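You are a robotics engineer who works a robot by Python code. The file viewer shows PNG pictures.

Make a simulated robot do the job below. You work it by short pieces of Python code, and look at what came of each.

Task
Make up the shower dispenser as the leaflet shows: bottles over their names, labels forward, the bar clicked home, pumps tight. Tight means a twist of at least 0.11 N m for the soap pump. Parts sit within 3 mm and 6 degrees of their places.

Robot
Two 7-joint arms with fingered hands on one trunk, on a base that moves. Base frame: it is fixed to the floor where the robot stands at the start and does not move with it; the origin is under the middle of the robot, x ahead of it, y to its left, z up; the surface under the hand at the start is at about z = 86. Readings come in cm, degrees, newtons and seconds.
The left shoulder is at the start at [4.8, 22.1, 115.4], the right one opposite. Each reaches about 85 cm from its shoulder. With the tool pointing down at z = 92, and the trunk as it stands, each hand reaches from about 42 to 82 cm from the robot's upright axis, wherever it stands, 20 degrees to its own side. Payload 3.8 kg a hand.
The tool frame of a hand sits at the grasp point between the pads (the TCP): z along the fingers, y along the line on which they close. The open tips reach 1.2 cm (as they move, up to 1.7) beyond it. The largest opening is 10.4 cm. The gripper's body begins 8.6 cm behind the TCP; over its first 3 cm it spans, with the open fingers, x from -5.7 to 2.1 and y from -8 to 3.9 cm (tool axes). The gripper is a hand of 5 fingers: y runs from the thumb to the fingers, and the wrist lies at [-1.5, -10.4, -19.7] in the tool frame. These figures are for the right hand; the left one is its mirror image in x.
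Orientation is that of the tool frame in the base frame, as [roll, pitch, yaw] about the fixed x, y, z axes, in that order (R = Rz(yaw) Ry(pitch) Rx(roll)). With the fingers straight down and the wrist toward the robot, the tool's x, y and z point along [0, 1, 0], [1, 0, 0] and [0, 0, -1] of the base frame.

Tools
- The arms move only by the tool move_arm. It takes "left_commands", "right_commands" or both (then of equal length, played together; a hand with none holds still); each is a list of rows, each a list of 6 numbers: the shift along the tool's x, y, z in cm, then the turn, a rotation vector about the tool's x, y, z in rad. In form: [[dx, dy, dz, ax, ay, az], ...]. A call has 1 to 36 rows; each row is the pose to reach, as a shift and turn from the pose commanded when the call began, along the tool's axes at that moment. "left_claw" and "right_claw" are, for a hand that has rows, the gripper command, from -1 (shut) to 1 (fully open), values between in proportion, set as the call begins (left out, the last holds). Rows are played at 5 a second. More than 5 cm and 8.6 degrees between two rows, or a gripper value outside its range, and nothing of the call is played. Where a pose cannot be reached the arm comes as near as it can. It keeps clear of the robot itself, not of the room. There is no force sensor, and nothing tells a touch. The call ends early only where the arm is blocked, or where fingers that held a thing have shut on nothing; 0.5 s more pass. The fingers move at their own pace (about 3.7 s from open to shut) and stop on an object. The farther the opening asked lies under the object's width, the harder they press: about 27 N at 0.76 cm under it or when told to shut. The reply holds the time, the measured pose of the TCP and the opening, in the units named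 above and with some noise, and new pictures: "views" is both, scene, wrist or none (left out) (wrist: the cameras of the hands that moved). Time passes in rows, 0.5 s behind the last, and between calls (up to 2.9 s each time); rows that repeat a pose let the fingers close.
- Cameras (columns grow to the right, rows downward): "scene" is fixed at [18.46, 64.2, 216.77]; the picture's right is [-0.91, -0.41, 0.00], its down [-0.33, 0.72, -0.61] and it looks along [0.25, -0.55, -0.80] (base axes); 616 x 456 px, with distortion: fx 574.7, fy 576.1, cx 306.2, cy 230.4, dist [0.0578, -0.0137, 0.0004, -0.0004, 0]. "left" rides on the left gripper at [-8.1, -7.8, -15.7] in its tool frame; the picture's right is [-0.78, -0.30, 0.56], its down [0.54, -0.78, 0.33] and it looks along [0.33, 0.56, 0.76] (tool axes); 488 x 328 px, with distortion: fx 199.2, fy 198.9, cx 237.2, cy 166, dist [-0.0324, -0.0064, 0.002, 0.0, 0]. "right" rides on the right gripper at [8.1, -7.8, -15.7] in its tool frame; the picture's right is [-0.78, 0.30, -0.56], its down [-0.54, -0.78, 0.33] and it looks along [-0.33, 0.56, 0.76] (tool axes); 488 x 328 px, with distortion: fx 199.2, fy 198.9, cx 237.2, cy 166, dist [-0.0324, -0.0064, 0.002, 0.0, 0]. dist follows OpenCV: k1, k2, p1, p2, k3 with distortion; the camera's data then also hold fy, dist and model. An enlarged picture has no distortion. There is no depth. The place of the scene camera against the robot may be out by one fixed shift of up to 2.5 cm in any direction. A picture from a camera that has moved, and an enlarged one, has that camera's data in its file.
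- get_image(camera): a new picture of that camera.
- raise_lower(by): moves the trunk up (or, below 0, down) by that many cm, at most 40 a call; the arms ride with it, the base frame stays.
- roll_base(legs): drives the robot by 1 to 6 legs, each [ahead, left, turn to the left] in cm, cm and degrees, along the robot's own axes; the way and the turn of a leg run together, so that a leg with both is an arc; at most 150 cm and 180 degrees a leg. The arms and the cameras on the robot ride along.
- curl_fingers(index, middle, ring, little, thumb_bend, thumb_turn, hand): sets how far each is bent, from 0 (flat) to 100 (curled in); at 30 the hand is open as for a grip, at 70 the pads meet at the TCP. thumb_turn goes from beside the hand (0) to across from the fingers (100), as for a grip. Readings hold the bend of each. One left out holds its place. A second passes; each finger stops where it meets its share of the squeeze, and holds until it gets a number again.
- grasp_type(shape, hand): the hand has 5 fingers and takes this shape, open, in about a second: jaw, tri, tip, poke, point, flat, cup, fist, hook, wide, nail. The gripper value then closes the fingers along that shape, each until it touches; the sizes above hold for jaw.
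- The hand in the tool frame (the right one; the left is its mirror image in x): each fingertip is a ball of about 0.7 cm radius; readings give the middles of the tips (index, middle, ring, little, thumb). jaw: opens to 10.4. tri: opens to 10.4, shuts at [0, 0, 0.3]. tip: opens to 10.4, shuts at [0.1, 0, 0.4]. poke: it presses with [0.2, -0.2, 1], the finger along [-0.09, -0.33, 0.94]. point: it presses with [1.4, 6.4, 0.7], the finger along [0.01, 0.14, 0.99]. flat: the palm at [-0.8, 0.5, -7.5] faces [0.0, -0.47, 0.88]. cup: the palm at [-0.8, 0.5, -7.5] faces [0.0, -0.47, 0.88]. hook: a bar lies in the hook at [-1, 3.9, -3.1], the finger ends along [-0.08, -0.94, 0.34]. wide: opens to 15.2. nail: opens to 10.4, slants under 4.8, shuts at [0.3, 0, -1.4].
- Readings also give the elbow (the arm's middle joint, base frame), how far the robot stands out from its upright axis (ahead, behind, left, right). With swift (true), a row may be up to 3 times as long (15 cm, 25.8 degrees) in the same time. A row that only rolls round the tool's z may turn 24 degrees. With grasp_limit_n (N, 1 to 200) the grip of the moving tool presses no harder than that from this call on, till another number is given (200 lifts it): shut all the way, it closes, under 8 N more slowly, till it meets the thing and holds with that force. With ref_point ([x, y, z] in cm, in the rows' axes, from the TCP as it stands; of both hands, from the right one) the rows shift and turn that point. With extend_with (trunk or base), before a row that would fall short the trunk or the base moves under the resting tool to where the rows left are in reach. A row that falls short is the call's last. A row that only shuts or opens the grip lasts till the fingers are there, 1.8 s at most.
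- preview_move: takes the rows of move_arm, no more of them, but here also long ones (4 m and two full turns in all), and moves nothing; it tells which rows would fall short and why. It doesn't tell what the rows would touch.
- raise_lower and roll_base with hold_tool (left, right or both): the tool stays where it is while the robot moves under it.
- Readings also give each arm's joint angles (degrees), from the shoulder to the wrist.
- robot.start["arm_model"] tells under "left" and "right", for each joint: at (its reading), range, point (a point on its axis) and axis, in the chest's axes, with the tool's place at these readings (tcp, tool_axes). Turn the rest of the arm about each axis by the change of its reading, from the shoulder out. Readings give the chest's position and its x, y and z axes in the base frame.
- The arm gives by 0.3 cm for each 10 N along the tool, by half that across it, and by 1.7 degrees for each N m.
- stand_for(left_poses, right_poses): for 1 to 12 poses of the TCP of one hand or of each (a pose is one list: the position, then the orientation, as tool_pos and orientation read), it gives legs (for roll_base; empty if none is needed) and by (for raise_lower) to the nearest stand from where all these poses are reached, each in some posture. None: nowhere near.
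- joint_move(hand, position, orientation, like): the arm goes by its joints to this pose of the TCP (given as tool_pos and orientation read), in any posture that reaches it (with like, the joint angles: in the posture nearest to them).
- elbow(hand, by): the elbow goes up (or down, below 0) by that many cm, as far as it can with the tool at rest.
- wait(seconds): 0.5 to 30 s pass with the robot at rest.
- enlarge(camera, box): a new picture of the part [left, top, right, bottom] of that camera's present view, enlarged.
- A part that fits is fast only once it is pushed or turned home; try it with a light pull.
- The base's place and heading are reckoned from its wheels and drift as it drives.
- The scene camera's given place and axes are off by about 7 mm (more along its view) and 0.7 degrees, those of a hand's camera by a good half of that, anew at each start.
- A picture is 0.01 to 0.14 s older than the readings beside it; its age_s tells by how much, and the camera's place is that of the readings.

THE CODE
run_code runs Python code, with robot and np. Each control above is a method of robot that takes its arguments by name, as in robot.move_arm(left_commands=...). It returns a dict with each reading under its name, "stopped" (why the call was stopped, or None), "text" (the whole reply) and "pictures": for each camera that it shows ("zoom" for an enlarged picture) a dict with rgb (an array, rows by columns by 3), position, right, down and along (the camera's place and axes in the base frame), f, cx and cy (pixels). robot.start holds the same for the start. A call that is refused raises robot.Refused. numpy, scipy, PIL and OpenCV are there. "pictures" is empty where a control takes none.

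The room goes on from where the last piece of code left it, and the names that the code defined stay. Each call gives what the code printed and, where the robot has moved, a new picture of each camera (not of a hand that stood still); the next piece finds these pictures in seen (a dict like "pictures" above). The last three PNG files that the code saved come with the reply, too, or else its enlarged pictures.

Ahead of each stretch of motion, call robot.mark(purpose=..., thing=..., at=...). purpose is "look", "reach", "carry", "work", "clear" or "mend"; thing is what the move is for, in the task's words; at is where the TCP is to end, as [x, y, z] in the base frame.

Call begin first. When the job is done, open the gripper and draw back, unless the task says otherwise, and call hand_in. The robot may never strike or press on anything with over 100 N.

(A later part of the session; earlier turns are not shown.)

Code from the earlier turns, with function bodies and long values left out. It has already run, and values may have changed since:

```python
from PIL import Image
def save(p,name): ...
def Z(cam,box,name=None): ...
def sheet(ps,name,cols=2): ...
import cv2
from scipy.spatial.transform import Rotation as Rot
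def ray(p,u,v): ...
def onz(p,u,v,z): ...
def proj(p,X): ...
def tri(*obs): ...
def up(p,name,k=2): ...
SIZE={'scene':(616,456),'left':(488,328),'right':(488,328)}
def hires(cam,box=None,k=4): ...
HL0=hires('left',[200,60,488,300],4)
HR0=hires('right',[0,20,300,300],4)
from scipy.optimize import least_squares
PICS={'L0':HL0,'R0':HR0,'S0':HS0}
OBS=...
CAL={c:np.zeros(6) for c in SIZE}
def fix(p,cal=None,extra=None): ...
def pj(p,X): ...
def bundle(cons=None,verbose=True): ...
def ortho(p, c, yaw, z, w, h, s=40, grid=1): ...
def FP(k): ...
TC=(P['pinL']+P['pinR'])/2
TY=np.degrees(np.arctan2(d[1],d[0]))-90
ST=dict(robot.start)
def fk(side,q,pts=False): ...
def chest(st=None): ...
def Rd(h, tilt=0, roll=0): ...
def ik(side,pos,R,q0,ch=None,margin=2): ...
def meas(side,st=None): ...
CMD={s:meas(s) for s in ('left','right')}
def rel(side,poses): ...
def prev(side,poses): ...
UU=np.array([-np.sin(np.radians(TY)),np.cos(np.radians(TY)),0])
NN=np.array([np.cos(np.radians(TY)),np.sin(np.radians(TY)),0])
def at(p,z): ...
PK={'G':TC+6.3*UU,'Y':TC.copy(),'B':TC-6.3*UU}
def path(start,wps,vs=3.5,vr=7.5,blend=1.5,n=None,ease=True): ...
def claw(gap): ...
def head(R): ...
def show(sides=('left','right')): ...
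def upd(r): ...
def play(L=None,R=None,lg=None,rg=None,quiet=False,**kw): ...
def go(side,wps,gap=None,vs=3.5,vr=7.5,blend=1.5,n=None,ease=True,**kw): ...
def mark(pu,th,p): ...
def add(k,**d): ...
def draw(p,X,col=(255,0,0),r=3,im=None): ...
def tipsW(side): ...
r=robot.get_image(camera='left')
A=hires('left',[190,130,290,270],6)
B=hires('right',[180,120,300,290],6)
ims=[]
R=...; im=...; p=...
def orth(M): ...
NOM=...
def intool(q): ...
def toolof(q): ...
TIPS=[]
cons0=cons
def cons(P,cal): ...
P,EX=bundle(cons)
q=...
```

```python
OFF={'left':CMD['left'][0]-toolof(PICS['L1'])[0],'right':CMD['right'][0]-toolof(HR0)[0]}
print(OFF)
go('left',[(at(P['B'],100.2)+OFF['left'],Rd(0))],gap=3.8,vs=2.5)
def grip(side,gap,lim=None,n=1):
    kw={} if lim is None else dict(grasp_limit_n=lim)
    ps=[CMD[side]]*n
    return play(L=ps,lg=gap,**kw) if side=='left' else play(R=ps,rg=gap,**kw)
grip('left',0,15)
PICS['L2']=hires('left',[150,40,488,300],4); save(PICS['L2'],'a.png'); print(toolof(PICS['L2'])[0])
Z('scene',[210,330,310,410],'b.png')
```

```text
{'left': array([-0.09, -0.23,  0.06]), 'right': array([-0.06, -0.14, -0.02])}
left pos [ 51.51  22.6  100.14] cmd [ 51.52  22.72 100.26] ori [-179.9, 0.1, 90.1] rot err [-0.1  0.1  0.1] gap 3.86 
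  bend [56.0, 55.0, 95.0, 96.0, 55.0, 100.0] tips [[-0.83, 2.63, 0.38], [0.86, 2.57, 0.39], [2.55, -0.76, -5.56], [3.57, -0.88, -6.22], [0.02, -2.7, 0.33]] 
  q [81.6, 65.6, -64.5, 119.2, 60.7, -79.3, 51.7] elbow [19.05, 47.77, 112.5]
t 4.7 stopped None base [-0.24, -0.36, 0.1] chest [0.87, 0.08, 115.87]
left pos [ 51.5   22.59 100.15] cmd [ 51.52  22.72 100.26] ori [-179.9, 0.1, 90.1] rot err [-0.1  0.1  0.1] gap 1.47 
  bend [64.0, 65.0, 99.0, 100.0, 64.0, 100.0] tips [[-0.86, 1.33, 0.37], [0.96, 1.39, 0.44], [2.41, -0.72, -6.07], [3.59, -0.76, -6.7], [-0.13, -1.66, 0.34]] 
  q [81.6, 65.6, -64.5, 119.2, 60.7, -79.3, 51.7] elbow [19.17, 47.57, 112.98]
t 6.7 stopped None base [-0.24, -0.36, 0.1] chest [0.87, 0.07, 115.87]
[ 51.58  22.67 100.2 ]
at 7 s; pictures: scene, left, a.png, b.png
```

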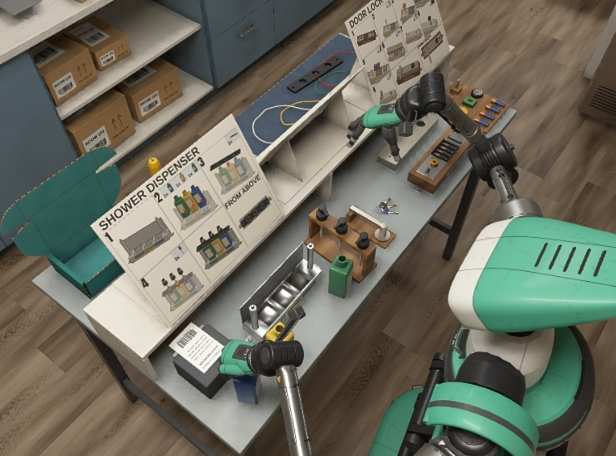

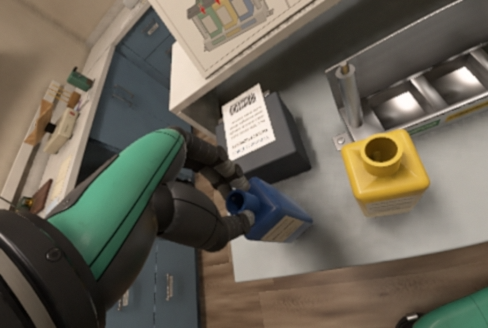

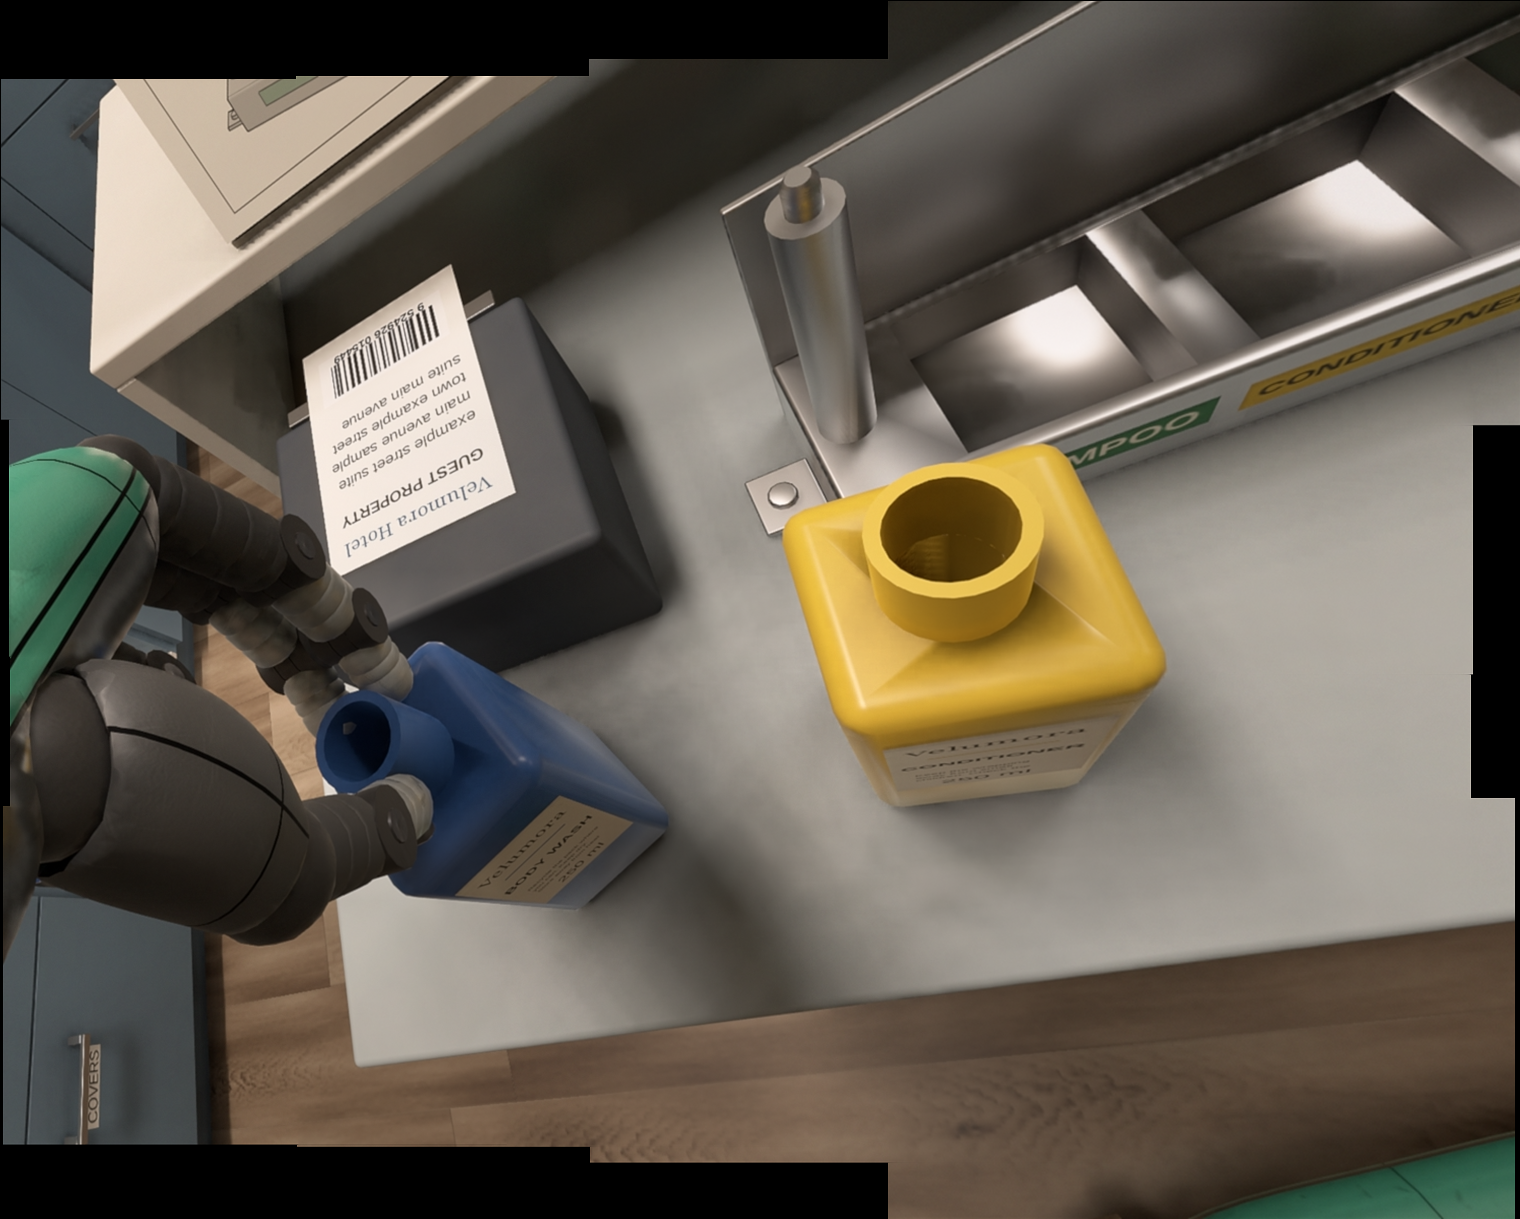

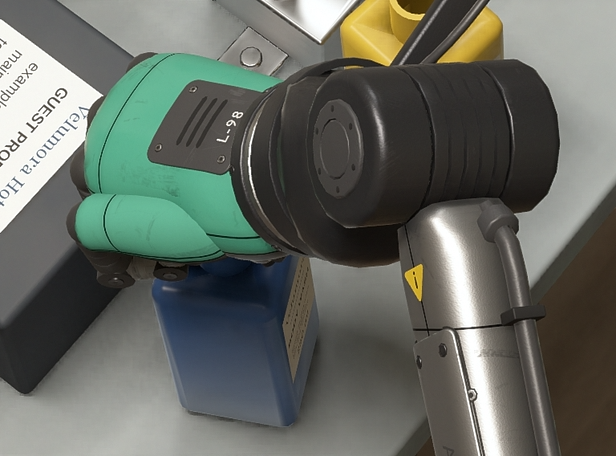

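```python
add('L2',pinL=(797,177),scrL=(782,493),bpL=(724,212),Y=(951,529),lf0=(235,213),lab1=(335,575),lab2=(515,492),lab3=(451,265))
P,EX=bundle(cons,False)
def settray(pl,pr):
    global TC,TY,UU,NN,PK
    TC=(pl+pr)/2; d=pl-pr; TY=np.degrees(np.arctan2(d[1],d[0]))-90
    UU=np.array([-np.sin(np.radians(TY)),np.cos(np.radians(TY)),0]); NN=np.array([np.cos(np.radians(TY)),np.sin(np.radians(TY)),0])
    s=np.linalg.norm(d)/21.97*6.29
    PK={'G':TC+s*UU,'Y':TC.copy(),'B':TC-s*UU}; print(TC,TY,np.linalg.norm(d),s)
settray(P['pinL'],P['pinR']); print(P['Y'],P['B'],P['G'],P['scrL'])
h=TY-11
tgt=at(PK['B']-0.7*NN,104.5)
mark('carry','blue body wash bottle',at(PK['B'],101))
go('left',[(at(CMD['left'][0],110),Rd(0)),([51,18,117],Rd(-3)),([50.5,5,117],Rd(-12)),(at(PK['B']-1.5*NN,108),Rd(h)),(tgt,Rd(h))],vs=3,blend=2)
PICS['L3']=hires('left',[150,40,488,300],4); save(PICS['L3'],'a.png'); print(toolof(PICS['L3'])[0])
PICS['R3']=hires('right',[0,60,200,260],4); save(PICS['R3'],'b.png')
S3=hires('scene',[230,200,380,340],5); save(S3,'c.png')
```

```text
[ 55.22  -2.57 100.5 ] -11.756682821971637 22.35085669343644 6.399039080642477
[ 49.04  11.   100.77] [ 51.64  22.87 100.76] [ 43.94 -12.62 100.78] [57.95 10.7  87.05]
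left pos [ 53.11  -8.79 104.62] cmd [ 53.23  -8.69 104.5 ] ori [179.9, 0.1, 67.2] rot err [-0.13 -0.05 -0.04] gap 1.47 
  bend [65.0, 65.0, 100.0, 100.0, 64.0, 100.0] tips [[-0.86, 1.33, 0.37], [0.88, 1.25, 0.37], [2.52, -0.39, -6.53], [3.68, -0.67, -7.11], [-0.13, -1.66, 0.34]] 
  q [95.3, 14.6, -72.9, 91.6, 58.9, -83.3, 51.0] elbow [33.87, 26.72, 114.97]
t 11.9 stopped None base [-0.24, -0.36, 0.1] chest [0.95, 0.04, 115.93]
[ 53.23  -8.45 104.58]
at 12 s; pictures: scene, left, a.png, b.png, c.png
```

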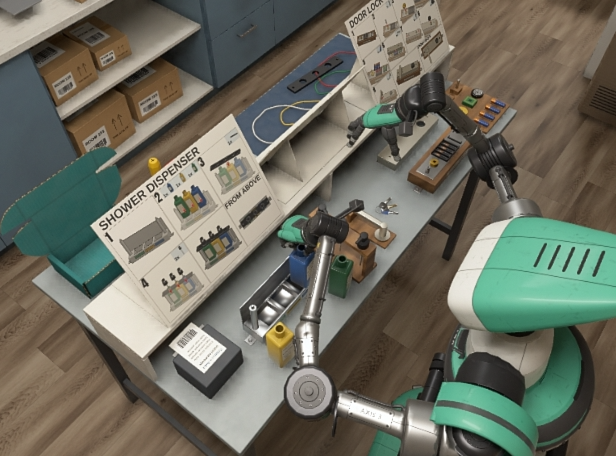

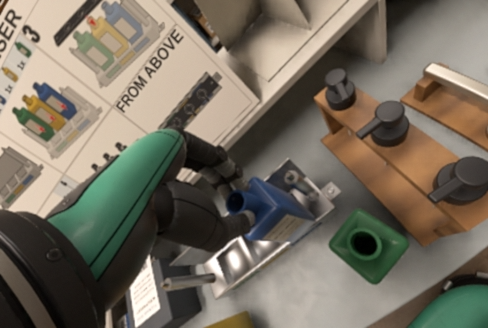

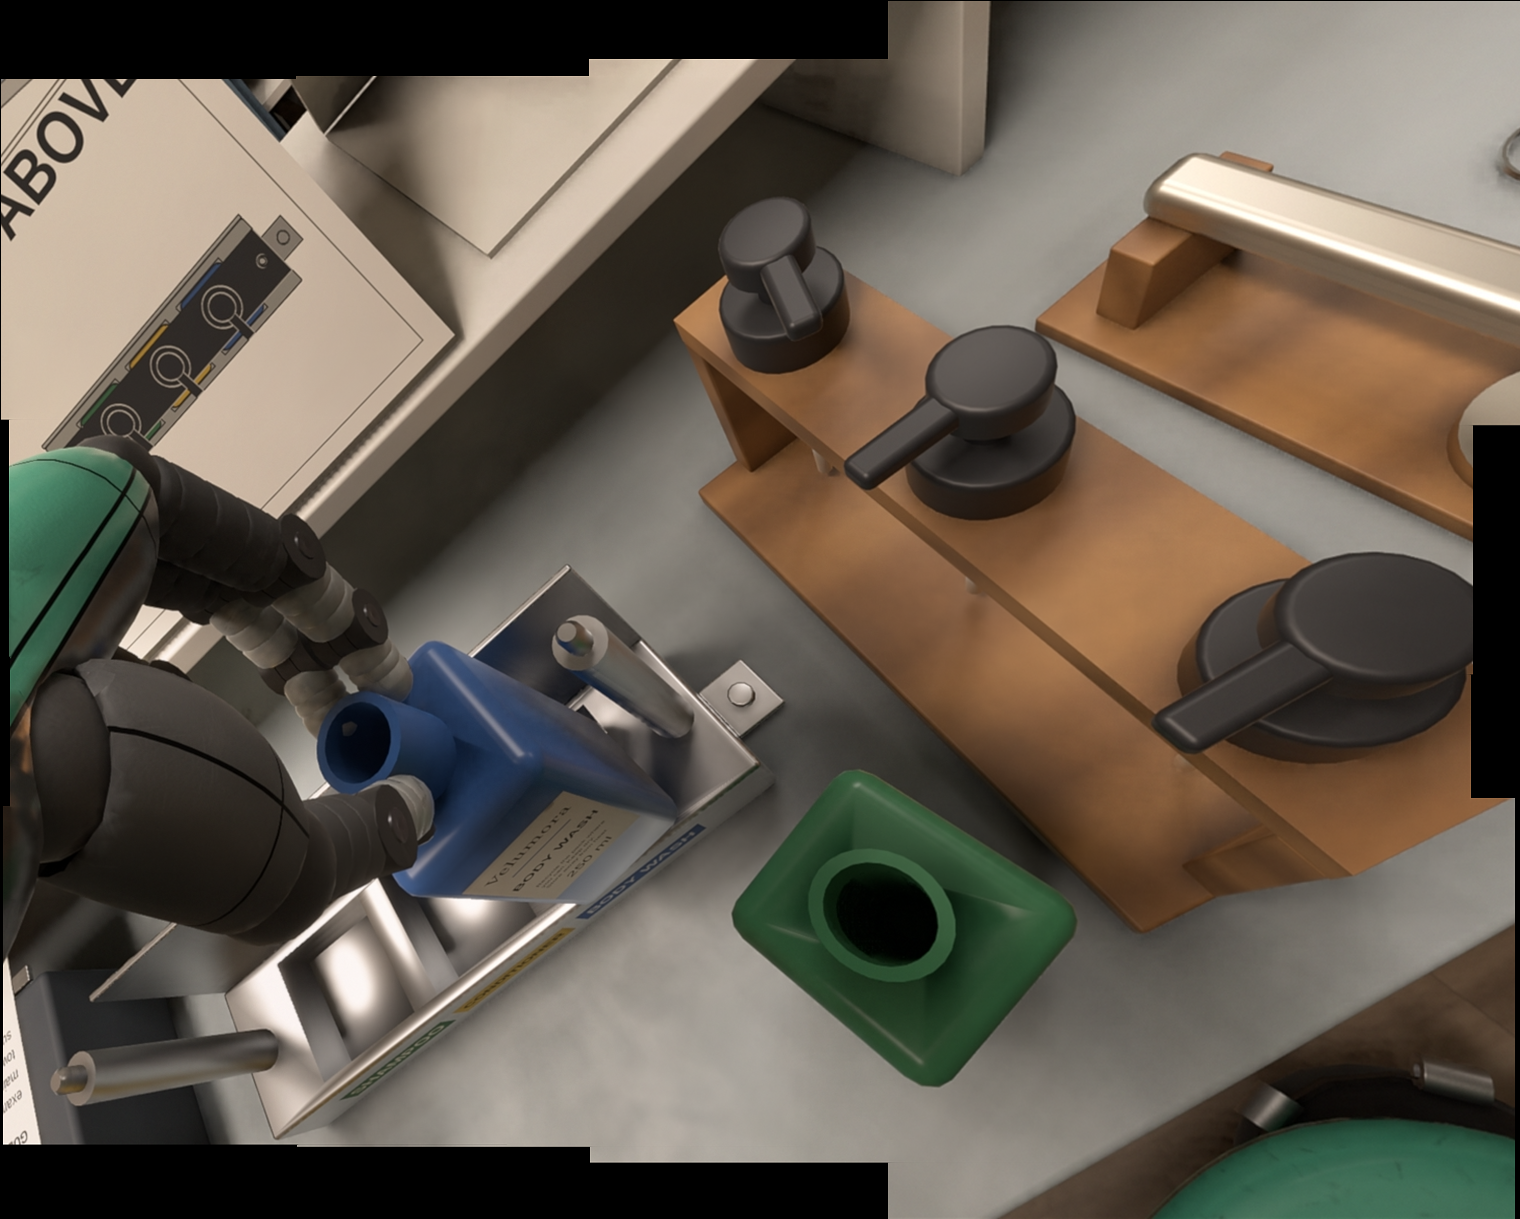

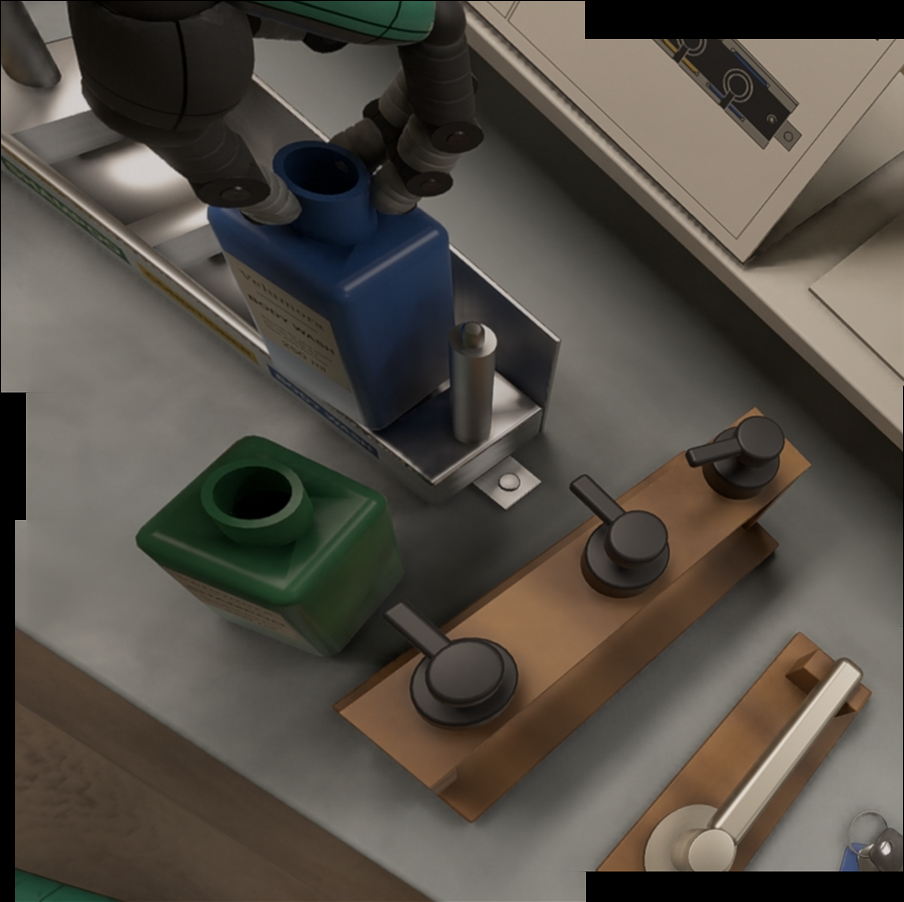

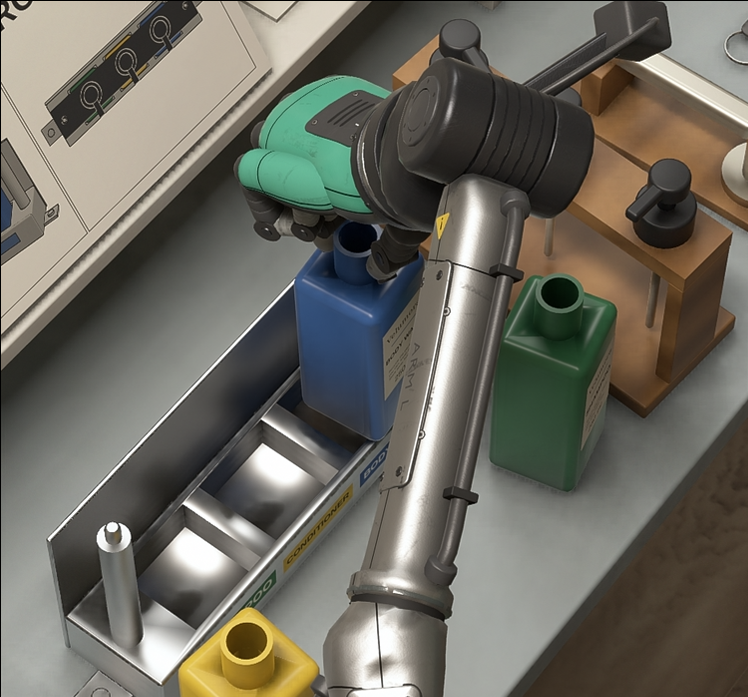

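```python
import inspect
add('L3',pinR=(567,632),pinL=(58,1082),scrR=(741,693),bpR=(569,566),bpL=(91,999),G=(882,914),lf3=(423,340),shelf=(491,255),P3=(765,233),P2=(993,369),rk=(699,490),rk2=(675,320),trFR=(760,767))
add('R3',pinR=(473,328),scrR=(509,482),bpR=(559,340),G=(252,492),lf3=(737,238),shelf=(810,290),P1=(465,672),P2=(639,535),P3=(760,438),ring=(867,830),rk3=(436,789),trFR=(436,484))
def bundle(cons=None,verbose=True):
    names=[n for n in OBS if len(OBS[n])>1]; cams=list(SIZE); used={k for n in names for k in OBS[n]}; pk=[k for k in PICS if PICS[k]['cam']!='scene' and k in used]
    X0=[tri(*[(fix(PICS[k]),*uv) for k,uv in OBS[n].items()])[0] for n in names]
    x0=np.concatenate([CAL[c] for c in cams]+[np.zeros(6*len(pk))]+X0)
    def un(x):
        cal={c:x[6*i:6*i+6] for i,c in enumerate(cams)}; ex={k:x[18+6*i:24+6*i] for i,k in enumerate(pk)}
        return cal,ex,dict(zip(names,x[18+6*len(pk):].reshape(-1,3)))
    def res(x):
        cal,ex,P=un(x); r=[]
        for k in used:
            ns=[n for n in names if k in OBS[n]]
            r+=list((pj(fix(PICS[k],cal,ex.get(k)),np.array([P[n] for n in ns]))-np.array([OBS[n][k] for n in ns])).ravel()/1.2)
        for c in cams:
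            s=(1.5,0.012) if c=='scene' else (0.3,0.005)
            r+=list(cal[c][:3]/s[0])+list(cal[c][3:]/s[1])
        for k in pk: r+=list(ex[k][:3]/0.1)+list(ex[k][3:]/0.002)
        if cons: r+=cons(P,cal)
        return np.array(r)
    s=least_squares(res,x0,loss='soft_l1',f_scale=2,x_scale='jac',max_nfev=25)
    cal,ex,P=un(s.x); CAL.update(cal)
    for c in cams: print(c,cal[c][:3],np.degrees(cal[c][3:]))
    for k in pk: print(k,ex[k][:3],np.degrees(ex[k][3:]))
    if verbose:
        for n in names: print(n,P[n],{k:np.round(pj(fix(PICS[k],cal,ex.get(k)),P[n])[0]-uv,1).tolist() for k,uv in OBS[n].items()})
    return P,ex
P,EX=bundle(cons); settray(P['pinL'],P['pinR'])
from scipy.spatial import ConvexHull
from scipy.ndimage import map_coordinates
_sp=np.random.RandomState(0).randn(400,3); _sp/=np.linalg.norm(_sp,axis=1)[:,None]
SH=dict(a=2.42,r=0.4,top=2.3,H=14.15,rn=0.95)
def body(sh):
    c=np.array([[sx*(sh['a']-sh['r']),sy*(sh['a']-sh['r']),z] for sx in(-1,1) for sy in(-1,1) for z in(-sh['top']-sh['r'],-sh['H']+sh['r'])])
    return (c[:,None]+_sp[None]*sh['r']).reshape(-1,3)
def bR(x): return Rot.from_euler('ZYX',[x[3],x[4],x[5]],degrees=True).as_matrix()
def circ(r,z,n=24): a=np.arange(n)*2*np.pi/n; return np.stack([r*np.cos(a),r*np.sin(a),np.full(n,z)],1)
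def edge_search(q,uv,nr,w,along=3):
    im=q.setdefault('fl',cv2.GaussianBlur(q['rgb'].astype(np.float32),(0,0),0.8))
    t=np.arange(-w,w+.01,0.5); tg=np.stack([-nr[:,1],nr[:,0]],1); al=np.arange(-along,along+1)
    X=uv[:,None,None]+t[None,:,None,None]*nr[:,None,None]+al[None,None,:,None]*tg[:,None,None]
    v=np.stack([map_coordinates(im[...,c],[X[...,1],X[...,0]],order=1) for c in range(3)],-1).mean(2)
    g=np.gradient(v,axis=1); m=g.mean(-1,keepdims=True); g=np.sqrt(((g-m)**2).sum(-1)*6+m[...,0]**2)*np.exp(-0.5*(t/w)**2)
    i=g.argmax(1); ok=(i>0)&(i<len(t)-1)&(g.max(1)>1.2)
    return uv+t[i][:,None]*nr,ok
def bsamples(q,x,sh,w):
    Bp=body(sh); R=bR(x); uv=pj(q,Bp@R.T+x[:3]); hv=ConvexHull(uv).vertices; S=[]
    for i,j in zip(hv,np.roll(hv,-1)):
        d=uv[j]-uv[i]; L=np.linalg.norm(d)
        if L>25:
            for a in np.linspace(0.05,0.95,int(L/8)): S.append((i,j,a,d[1]/L,-d[0]/L))
    S=np.array(S); I,J=S[:,0].astype(int),S[:,1].astype(int); a=S[:,2:3]; nr=S[:,3:]
    e,ok=edge_search(q,uv[I]*(1-a)+uv[J]*a,nr,w)
    cu=pj(q,circ(sh['rn'],0)@R.T+x[:3]); tg=np.roll(cu,-1,0)-np.roll(cu,1,0); tg/=np.linalg.norm(tg,axis=1)[:,None]; cn=np.stack([tg[:,1],-tg[:,0]],1)
    ce,cok=edge_search(q,cu,cn,min(w,5),1)
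    return dict(q=q,I=I[ok],J=J[ok],a=a[ok],nr=nr[ok],e=e[ok],ce=ce[cok],cn=cn[cok],cok=cok)
def bres(s,x,sh):
    Bp=body(sh); R=bR(x); q=s['q']
    u=pj(q,Bp[s['I']]@R.T+x[:3])*(1-s['a'])+pj(q,Bp[s['J']]@R.T+x[:3])*s['a']
    cu=pj(q,circ(sh['rn'],0)@R.T+x[:3])[s['cok']]
    return np.concatenate([((u-s['e'])*s['nr']).sum(1),((cu-s['ce'])*s['cn']).sum(1)])
def bfit(qs,x,sh=None,shape=False,upright=False,ws=(12,8,5,4),name=None):
    sh=dict(sh or SH); x=np.array(x,float); keys=list(sh) if shape else []
    for w in ws:
        ss=[bsamples(q,x,sh,w) for q in qs]
        def f(v):
            s2=dict(sh,**dict(zip(keys,v[6:]))); return np.concatenate([bres(s,v[:6],s2) for s in ss]+[v[4:6]*(30 if upright else 0.1)]*(20 if upright else 1))
        o=least_squares(f,np.concatenate([x,[sh[k] for k in keys]]),loss='cauchy',f_scale=max(1,w/4))
        x=o.x[:6]; sh.update(zip(keys,o.x[6:]))
    print('fit',x,{k:round(float(v),2) for k,v in sh.items()} if shape else '','med',np.median(np.abs(o.fun)).round(2))
    if name:
        ims=[]
        for q in qs:
            uv=pj(q,body(sh)@bR(x).T+x[:3]); cu=pj(q,circ(sh['rn'],0)@bR(x).T+x[:3]); al=np.vstack([uv,cu]); c=(al.min(0)+al.max(0))/2; k=440/(al.max(0)-al.min(0)).max()
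            M=np.array([[k,0,240-k*c[0]],[0,k,240-k*c[1]]]); im=cv2.warpAffine(q['rgb'],M,(480,480),flags=cv2.INTER_CUBIC)
            for pl in (uv[ConvexHull(uv).vertices],cu): cv2.polylines(im,[np.round((pl*k+M[:,2])*16).astype(np.int32)],True,(255,0,0),1,cv2.LINE_AA,4)
            ims.append(im)
        sheet(ims,name,min(3,len(ims)))
    return x,sh
xY,shY=bfit([FP(k) for k in('L0','L1','L2','S0')],[*P['Y'],-17.5,0,0],shape=True,upright=True,name='a.png')
xG,shG=bfit([FP(k) for k in('L0','R0','L3','S0')],[*P['G'],1,0,0],shape=True,upright=True,name='b.png')
SH={k:(shY[k]+shG[k])/2 for k in SH}
x,_=bfit([FP('L3'),FP('R3'),fix(S3)],[53.25,-8.4,105.1,TY+3,0,0],name='c.png',ws=(16,12,8,5,4))
def report(x,n):
    bot=x[:3]+bR(x)@[0,0,-SH['H']]
    print('top n,u',(x[:3]-PK[n])@NN,(x[:3]-PK[n])@UU,'z',x[2],'| bottom n,u',(bot-PK[n])@NN,(bot-PK[n])@UU,'z',bot[2],'| yaw',x[3]-TY); return bot
report(x,'B')
```

```text
scene [ 1.28 -0.6  -0.89] [-0.05 -0.75 -1.2 ]
left [ 0.03 -0.05  0.02] [-0.23 -0.22  0.32]
right [0.04 0.31 0.6 ] [-0.26  0.19 -0.19]
L0 [-0.06 -0.02  0.06] [ 0.08 -0.02  0.08]
R0 [-0.03  0.01  0.  ] [-0.02  0.03  0.01]
L1 [ 0.05 -0.05 -0.06] [-0.01  0.   -0.02]
L2 [-0.07  0.05 -0.02] [-0.08 -0.09 -0.01]
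L3 [ 0.04 -0.03  0.01] [-0.    0.05 -0.01]
R3 [-0.    0.02  0.01] [-0.02 -0.01 -0.02]
pinL [ 57.49   8.36 100.55] {'L0': [-1.3, -0.9], 'S0': [-1.0, -2.4], 'L1': [0.3, 0.2], 'L2': [0.7, 0.7], 'L3': [-0.6, 0.3]}
pinR [ 52.93 -13.45 100.57] {'L0': [-1.0, 0.2], 'R0': [0.6, -0.5], 'S0': [0.2, -1.8], 'L3': [1.2, 0.6], 'R3': [-0.1, 0.0]}
scrL [57.87 10.72 87.17] {'L0': [0.0, -0.3], 'S0': [0.6, -0.3], 'L1': [-0.3, 0.3], 'L2': [-0.1, -0.1]}
scrR [ 52.35 -15.81  87.17] {'L0': [-0.0, 0.2], 'R0': [0.7, -0.5], 'L3': [0.7, 1.0], 'R3': [0.5, -0.7]}
bpL [60.94  8.77 97.39] {'L0': [-0.5, 0.1], 'R0': [0.1, 0.3], 'S0': [0.7, 1.7], 'L1': [0.1, -0.9], 'L2': [-0.4, -0.7], 'L3': [0.2, 0.8]}
bpR [ 55.94 -15.26  97.41] {'L0': [0.1, -0.1], 'R0': [0.5, -0.2], 'S0': [-1.1, 0.2], 'L3': [0.3, 0.7], 'R3': [0.1, 0.4]}
Y [ 49.    10.98 100.89] {'L0': [-0.6, 0.3], 'S0': [0.4, 3.0], 'L1': [0.4, -0.3], 'L2': [-0.0, -0.5]}
B [ 51.59  22.85 100.89] {'L0': [-0.8, 0.8], 'S0': [0.4, -0.0], 'L1': [0.2, -0.5]}
G [ 43.88 -12.57 100.9 ] {'L0': [1.4, 0.8], 'R0': [-0.2, 0.4], 'S0': [-0.4, 1.2], 'L3': [-1.2, -0.1], 'R3': [0.6, 0.0]}
trFR [ 49.7  -13.92  89.84] {'L0': [-0.2, 0.6], 'R0': [-0.7, 0.4], 'S0': [-0.2, 0.0], 'L3': [-0.6, -3.2], 'R3': [-1.1, 1.1]}
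trFL [54.71 10.05 89.84] {'L0': [-0.4, -0.9], 'S0': [-0.1, -0.8], 'L1': [0.1, 1.0]}
P1 [ 41.49 -21.04 101.8 ] {'R0': [0.1, -0.2], 'S0': [0.7, 0.0], 'R3': [-0.0, -0.2]}
P3 [ 54.88 -24.74 101.79] {'R0': [-0.1, -0.4], 'S0': [0.5, 1.1], 'L3': [0.3, -0.1], 'R3': [0.6, -0.6]}
hand [ 39.93 -33.46  92.26] {'R0': [0.0, -0.1], 'S0': [0.2, 0.0]}
lf3 [ 63.83 -18.67 101.03] {'L0': [-0.3, -0.4], 'R0': [-0.3, 0.7], 'S0': [-0.2, -1.9], 'L3': [-0.2, 0.4], 'R3': [-0.5, 0.3]}
lf2 [ 66.63  -5.64 101.01] {'L0': [0.4, -0.4], 'R0': [-0.3, -0.2], 'S0': [-0.3, 0.1]}
lf1 [ 69.35   7.46 101.02] {'L0': [1.2, -0.2], 'S0': [0.5, -0.7], 'L1': [-1.0, 0.3]}
lf0 [ 72.01  20.51 101.03] {'L0': [1.4, 1.0], 'S0': [-0.8, 0.6], 'L1': [-0.4, 0.1], 'L2': [0.3, -0.7]}
ring [ 44.18 -42.13  87.35] {'R0': [0.1, -0.2], 'S0': [0.2, 0.0], 'R3': [-0.1, 0.1]}
hb [ 36.43 -35.73  87.42] {'R0': [0.0, 0.3], 'S0': [-0.5, -0.0]}
shelf [ 64.63 -22.74 100.05] {'R0': [0.4, -0.4], 'S0': [0.5, 1.5], 'L3': [0.5, -0.1], 'R3': [0.3, -0.7]}
lab1 [61.17 25.15 94.03] {'L1': [-0.3, -0.7], 'L0': [1.2, -0.7], 'S0': [-0.2, -0.5], 'L2': [-0.3, 1.5]}
lab2 [59.59 17.83 94.1 ] {'L1': [0.3, 0.9], 'L0': [0.3, -1.0], 'S0': [0.0, -0.3], 'L2': [-0.5, -0.1]}
lab3 [70.83 15.61 93.85] {'L1': [0.4, -0.3], 'L0': [-0.1, -0.4], 'S0': [0.2, -0.1], 'L2': [-0.4, 0.6]}
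rk [ 58.83 -21.99  87.61] {'L0': [0.6, -0.1], 'S0': [-1.0, 0.3], 'L3': [-0.1, 0.3]}
P2 [ 48.38 -23.   101.8 ] {'S0': [-0.0, -0.4], 'R0': [-0.5, 1.0], 'L3': [-0.8, -0.4], 'R3': [-0.2, 0.9]}
rk2 [ 58.41 -23.96  97.45] {'S0': [-0.7, 1.7], 'L0': [-1.1, 0.2], 'L3': [1.6, -1.2]}
rk3 [ 38.15 -22.28  97.42] {'S0': [1.4, -2.2], 'R0': [-0.3, -0.4], 'R3': [-0.3, -0.4]}
[ 55.21  -2.55 100.56] -11.808437527583862 22.282154868589693 6.3793697825866715
fit [ 49.    11.05 101.02 -17.98   0.    -0.  ] {'a': 2.47, 'r': 0.54, 'top': 2.52, 'H': 14.55, 'rn': 0.93} med 0.4
fit [ 43.9  -12.57 100.92   1.29   0.01  -0.  ] {'a': 2.49, 'r': 0.69, 'top': 2.49, 'H': 14.42, 'rn': 0.93} med 0.55
fit [ 52.96  -8.5  105.36  -6.64   0.33  -1.82]  med 0.55
top n,u -0.9837435777693747 0.09169227311882279 z 105.35972619476385 | bottom n,u -1.025843684352281 -0.37493876943328985 z 90.88074172286915 | yaw 5.171233718563557
at 12 s; pictures: a.png, b.png, c.png
```

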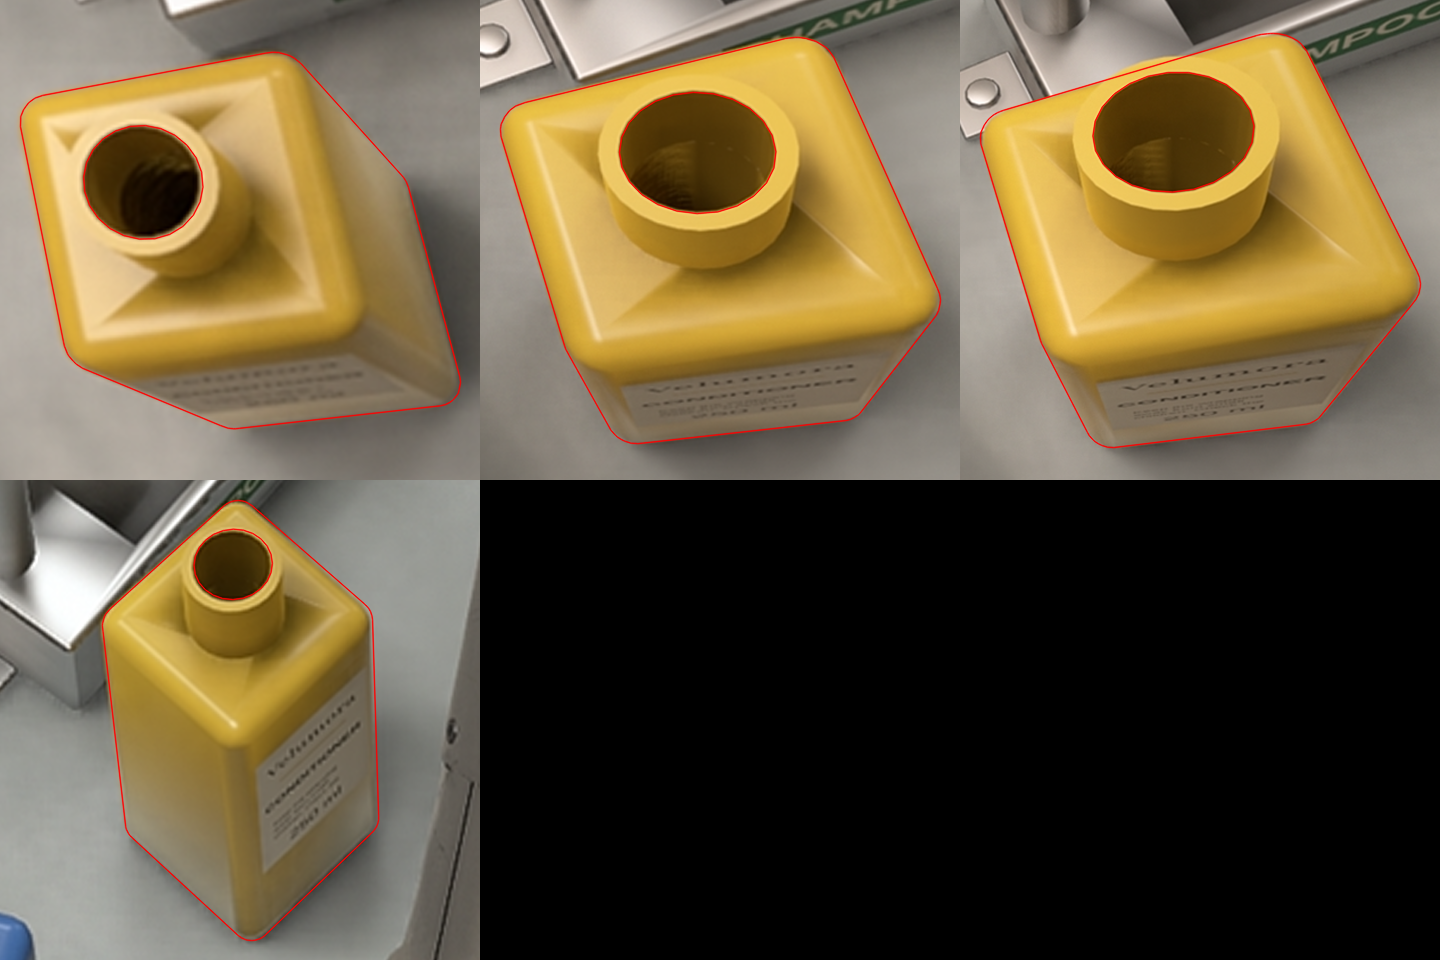

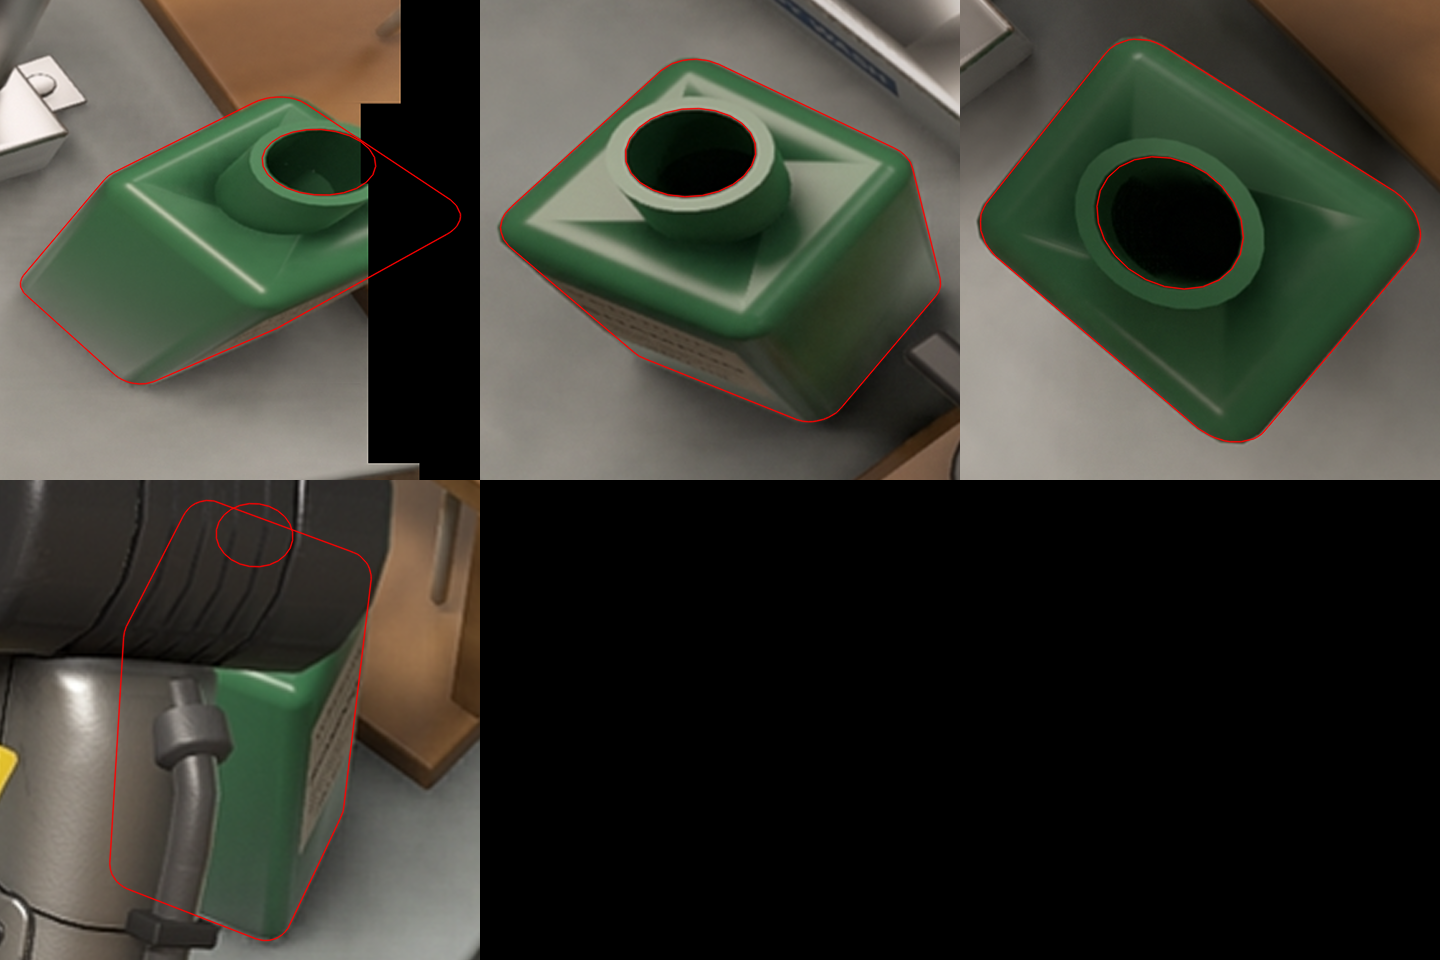

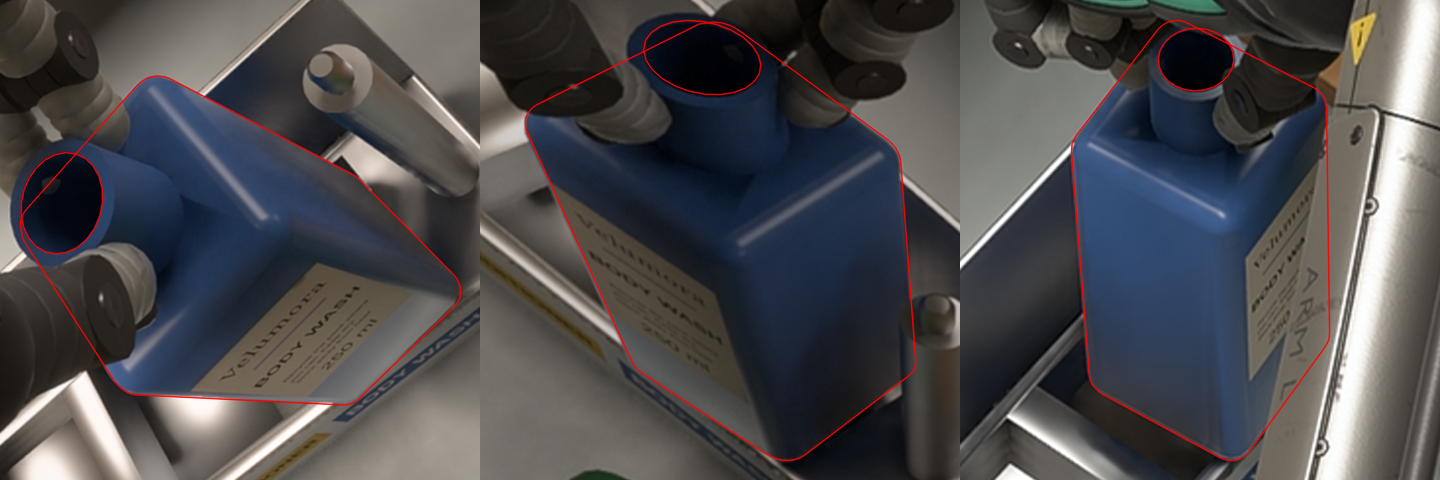

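```python
def align(side,x,n,zbot,dn=0,du=0):
    Rt=Rot.from_euler('z',TY,degrees=True).as_matrix(); D=Rt@bR(x).T
    top=at(PK[n]+dn*NN+du*UU,zbot+SH['H']); p,R=CMD[side]
    return top+D@(p-x[:3]),D@R
def pock(im,s=40,w=30,h=9,a=2.57):
    for n in PK:
        u=-(PK[n]-TC)@UU
        cv2.rectangle(im,(int(round((w/2+u-a)*s)),int(round((h/2-a)*s))),(int(round((w/2+u+a)*s)),int(round((h/2+a)*s))),(255,0,0),1)
    return im
sheet([pock(ortho(FP(k),TC,TY,90.0,30,9,grid=0)) for k in ('L0','R0','L1','L3')],'a.png',1)
go('left',[align('left',x,'B',90.45)],n=3)
def views(side,sb=[230,200,380,350]):
    hb={'left':[205,150,350,265],'right':[130,150,275,265]}
    return hires(side,hb[side],5),hires('scene',sb,5)
a,s=views('left'); b=hires('right',[20,70,130,180],5)
x,_=bfit([fix(a,None,EX['L3']),fix(b,None,EX['R3']),fix(s)],[*at(PK['B'],90.45+SH['H']),TY,0,0],name='c.png'); report(x,'B')
```

```text
left pos [ 54.09  -8.97 104.03] cmd [ 54.17  -8.98 104.07] ori [-179.7, -1.9, 62.3] rot err [0.1  0.07 0.24] gap 1.47 
  bend [65.0, 65.0, 100.0, 100.0, 64.0, 100.0] tips [[-0.86, 1.33, 0.37], [0.88, 1.25, 0.37], [2.52, -0.39, -6.53], [3.68, -0.67, -7.11], [0.07, -1.72, 0.25]] 
  q [95.2, 13.5, -73.2, 88.5, 59.9, -81.1, 44.0] elbow [33.89, 26.38, 115.04]
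t 13.0 stopped None base [-0.24, -0.36, 0.1] chest [0.95, 0.04, 115.93]
fit [ 53.91  -8.75 104.92 -13.38   0.16  -0.52]  med 0.75
top n,u -0.004273339652735862 0.04603630054235283 z 104.92314851536143 | bottom n,u -0.04721524494792192 -0.08399995111620018 z 90.43723277446884 | yaw -1.5671023607556887
at 13 s; pictures: scene, left, a.png, c.png
```

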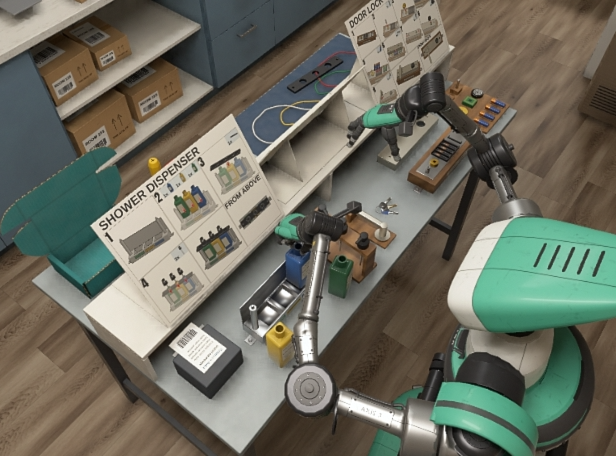

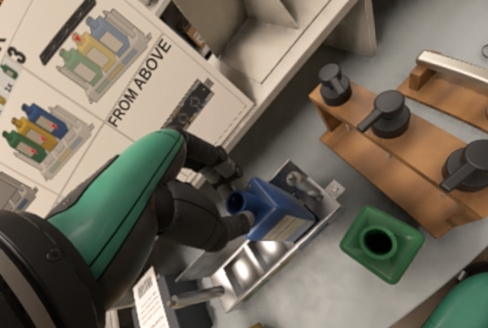

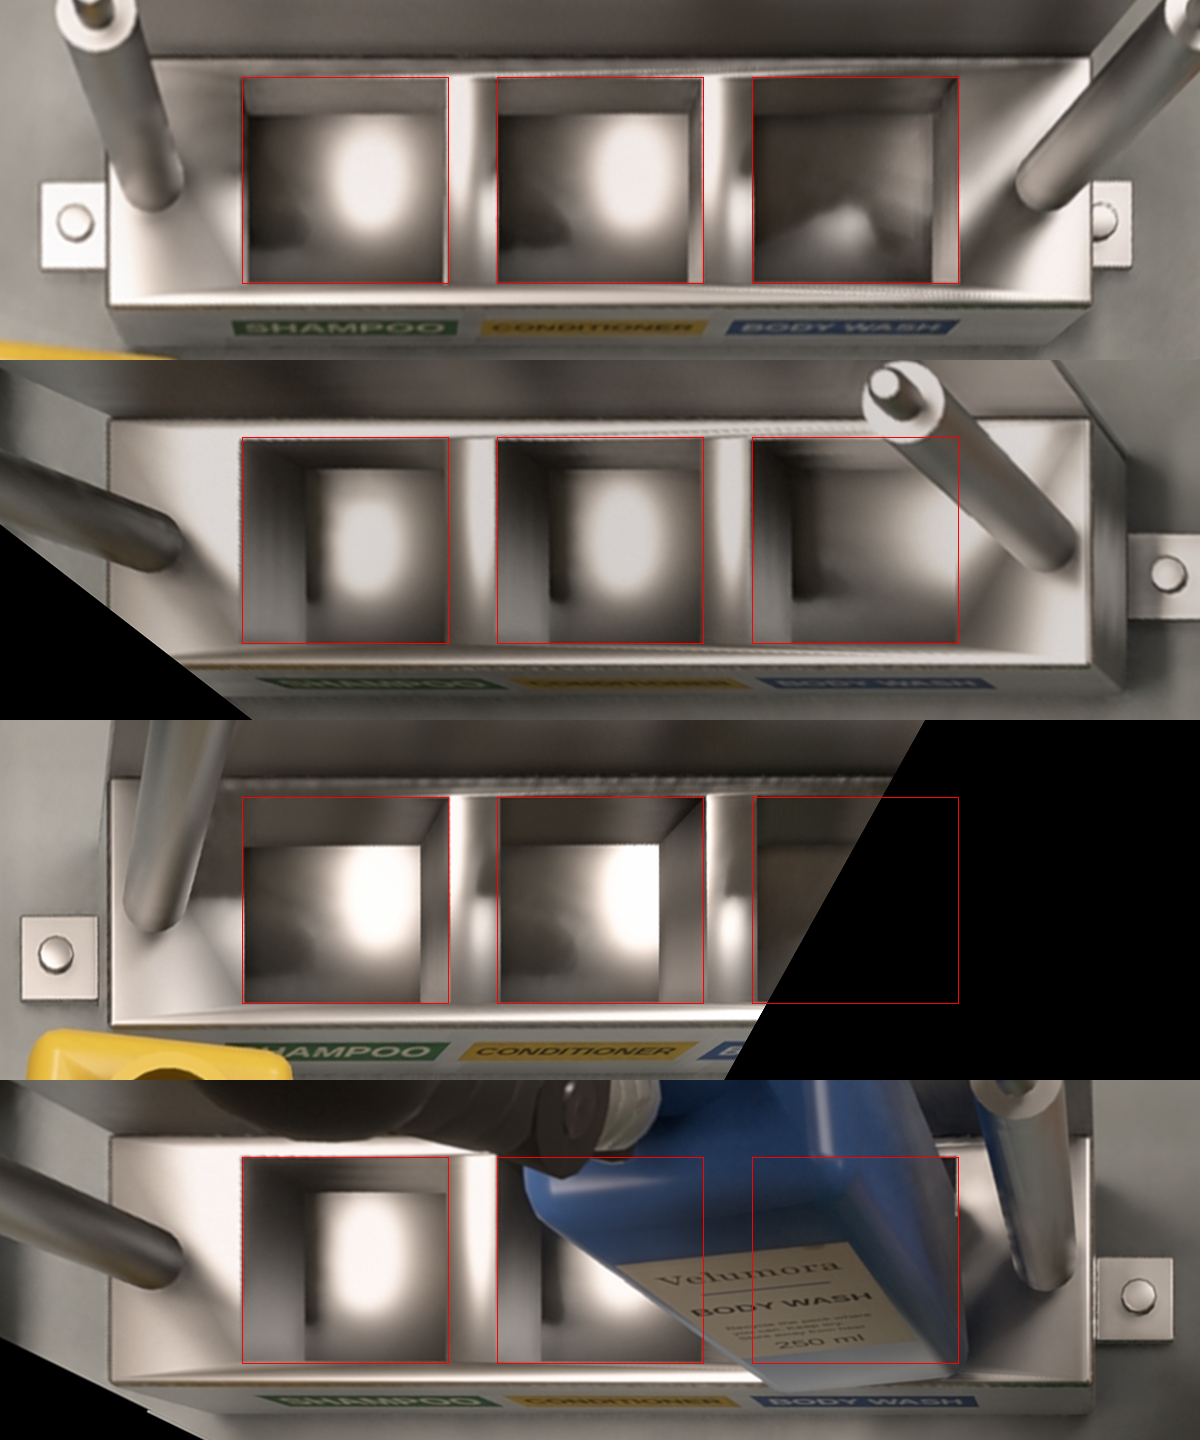

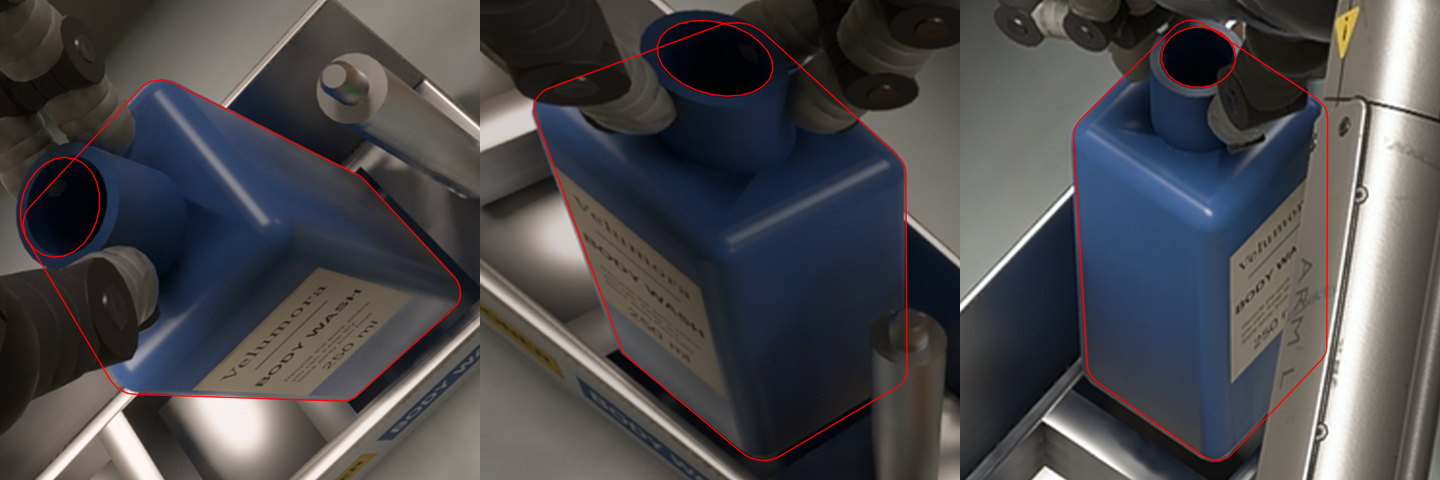

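```python
x[3]=TY-0.9; x[5]=-0.35
w1=align('left',x,'B',90.2); w2=align('left',x,'B',87.68)
go('left',[w1,w2],vs=0.7,blend=0.2)
a,s=views('left'); b=hires('right',[20,70,130,180],5)
x,_=bfit([fix(a,None,EX['L3']),fix(b,None,EX['R3']),fix(s)],[*at(PK['B'],87.7+SH['H']),TY,0,0],name='c.png',ws=(8,5,4)); report(x,'B')
```

```text
left pos [ 54.18  -8.92 101.4 ] cmd [ 54.17  -9.02 101.32] ori [179.9, -2.4, 62.8] rot err [ 0.05 -0.28 -0.17] gap 1.47 
  bend [65.0, 65.0, 100.0, 100.0, 64.0, 100.0] tips [[-0.86, 1.33, 0.37], [0.88, 1.25, 0.37], [2.52, -0.39, -6.53], [3.68, -0.67, -7.11], [0.07, -1.72, 0.25]] 
  q [92.7, 14.2, -75.0, 90.1, 56.7, -79.4, 45.9] elbow [33.6, 26.42, 113.52]
t 14.5 stopped None base [-0.24, -0.36, 0.1] chest [0.95, 0.04, 115.93]
fit [ 53.92  -8.78 102.19 -14.21   0.06  -0.45]  med 0.97
top n,u 0.015471054322651355 0.02207437506753972 z 102.19212514877488 | bottom n,u -0.005156980752916211 -0.09164783245357538 z 87.70602318758803 | yaw -2.3980473428136992
at 15 s; pictures: scene, left, c.png
```

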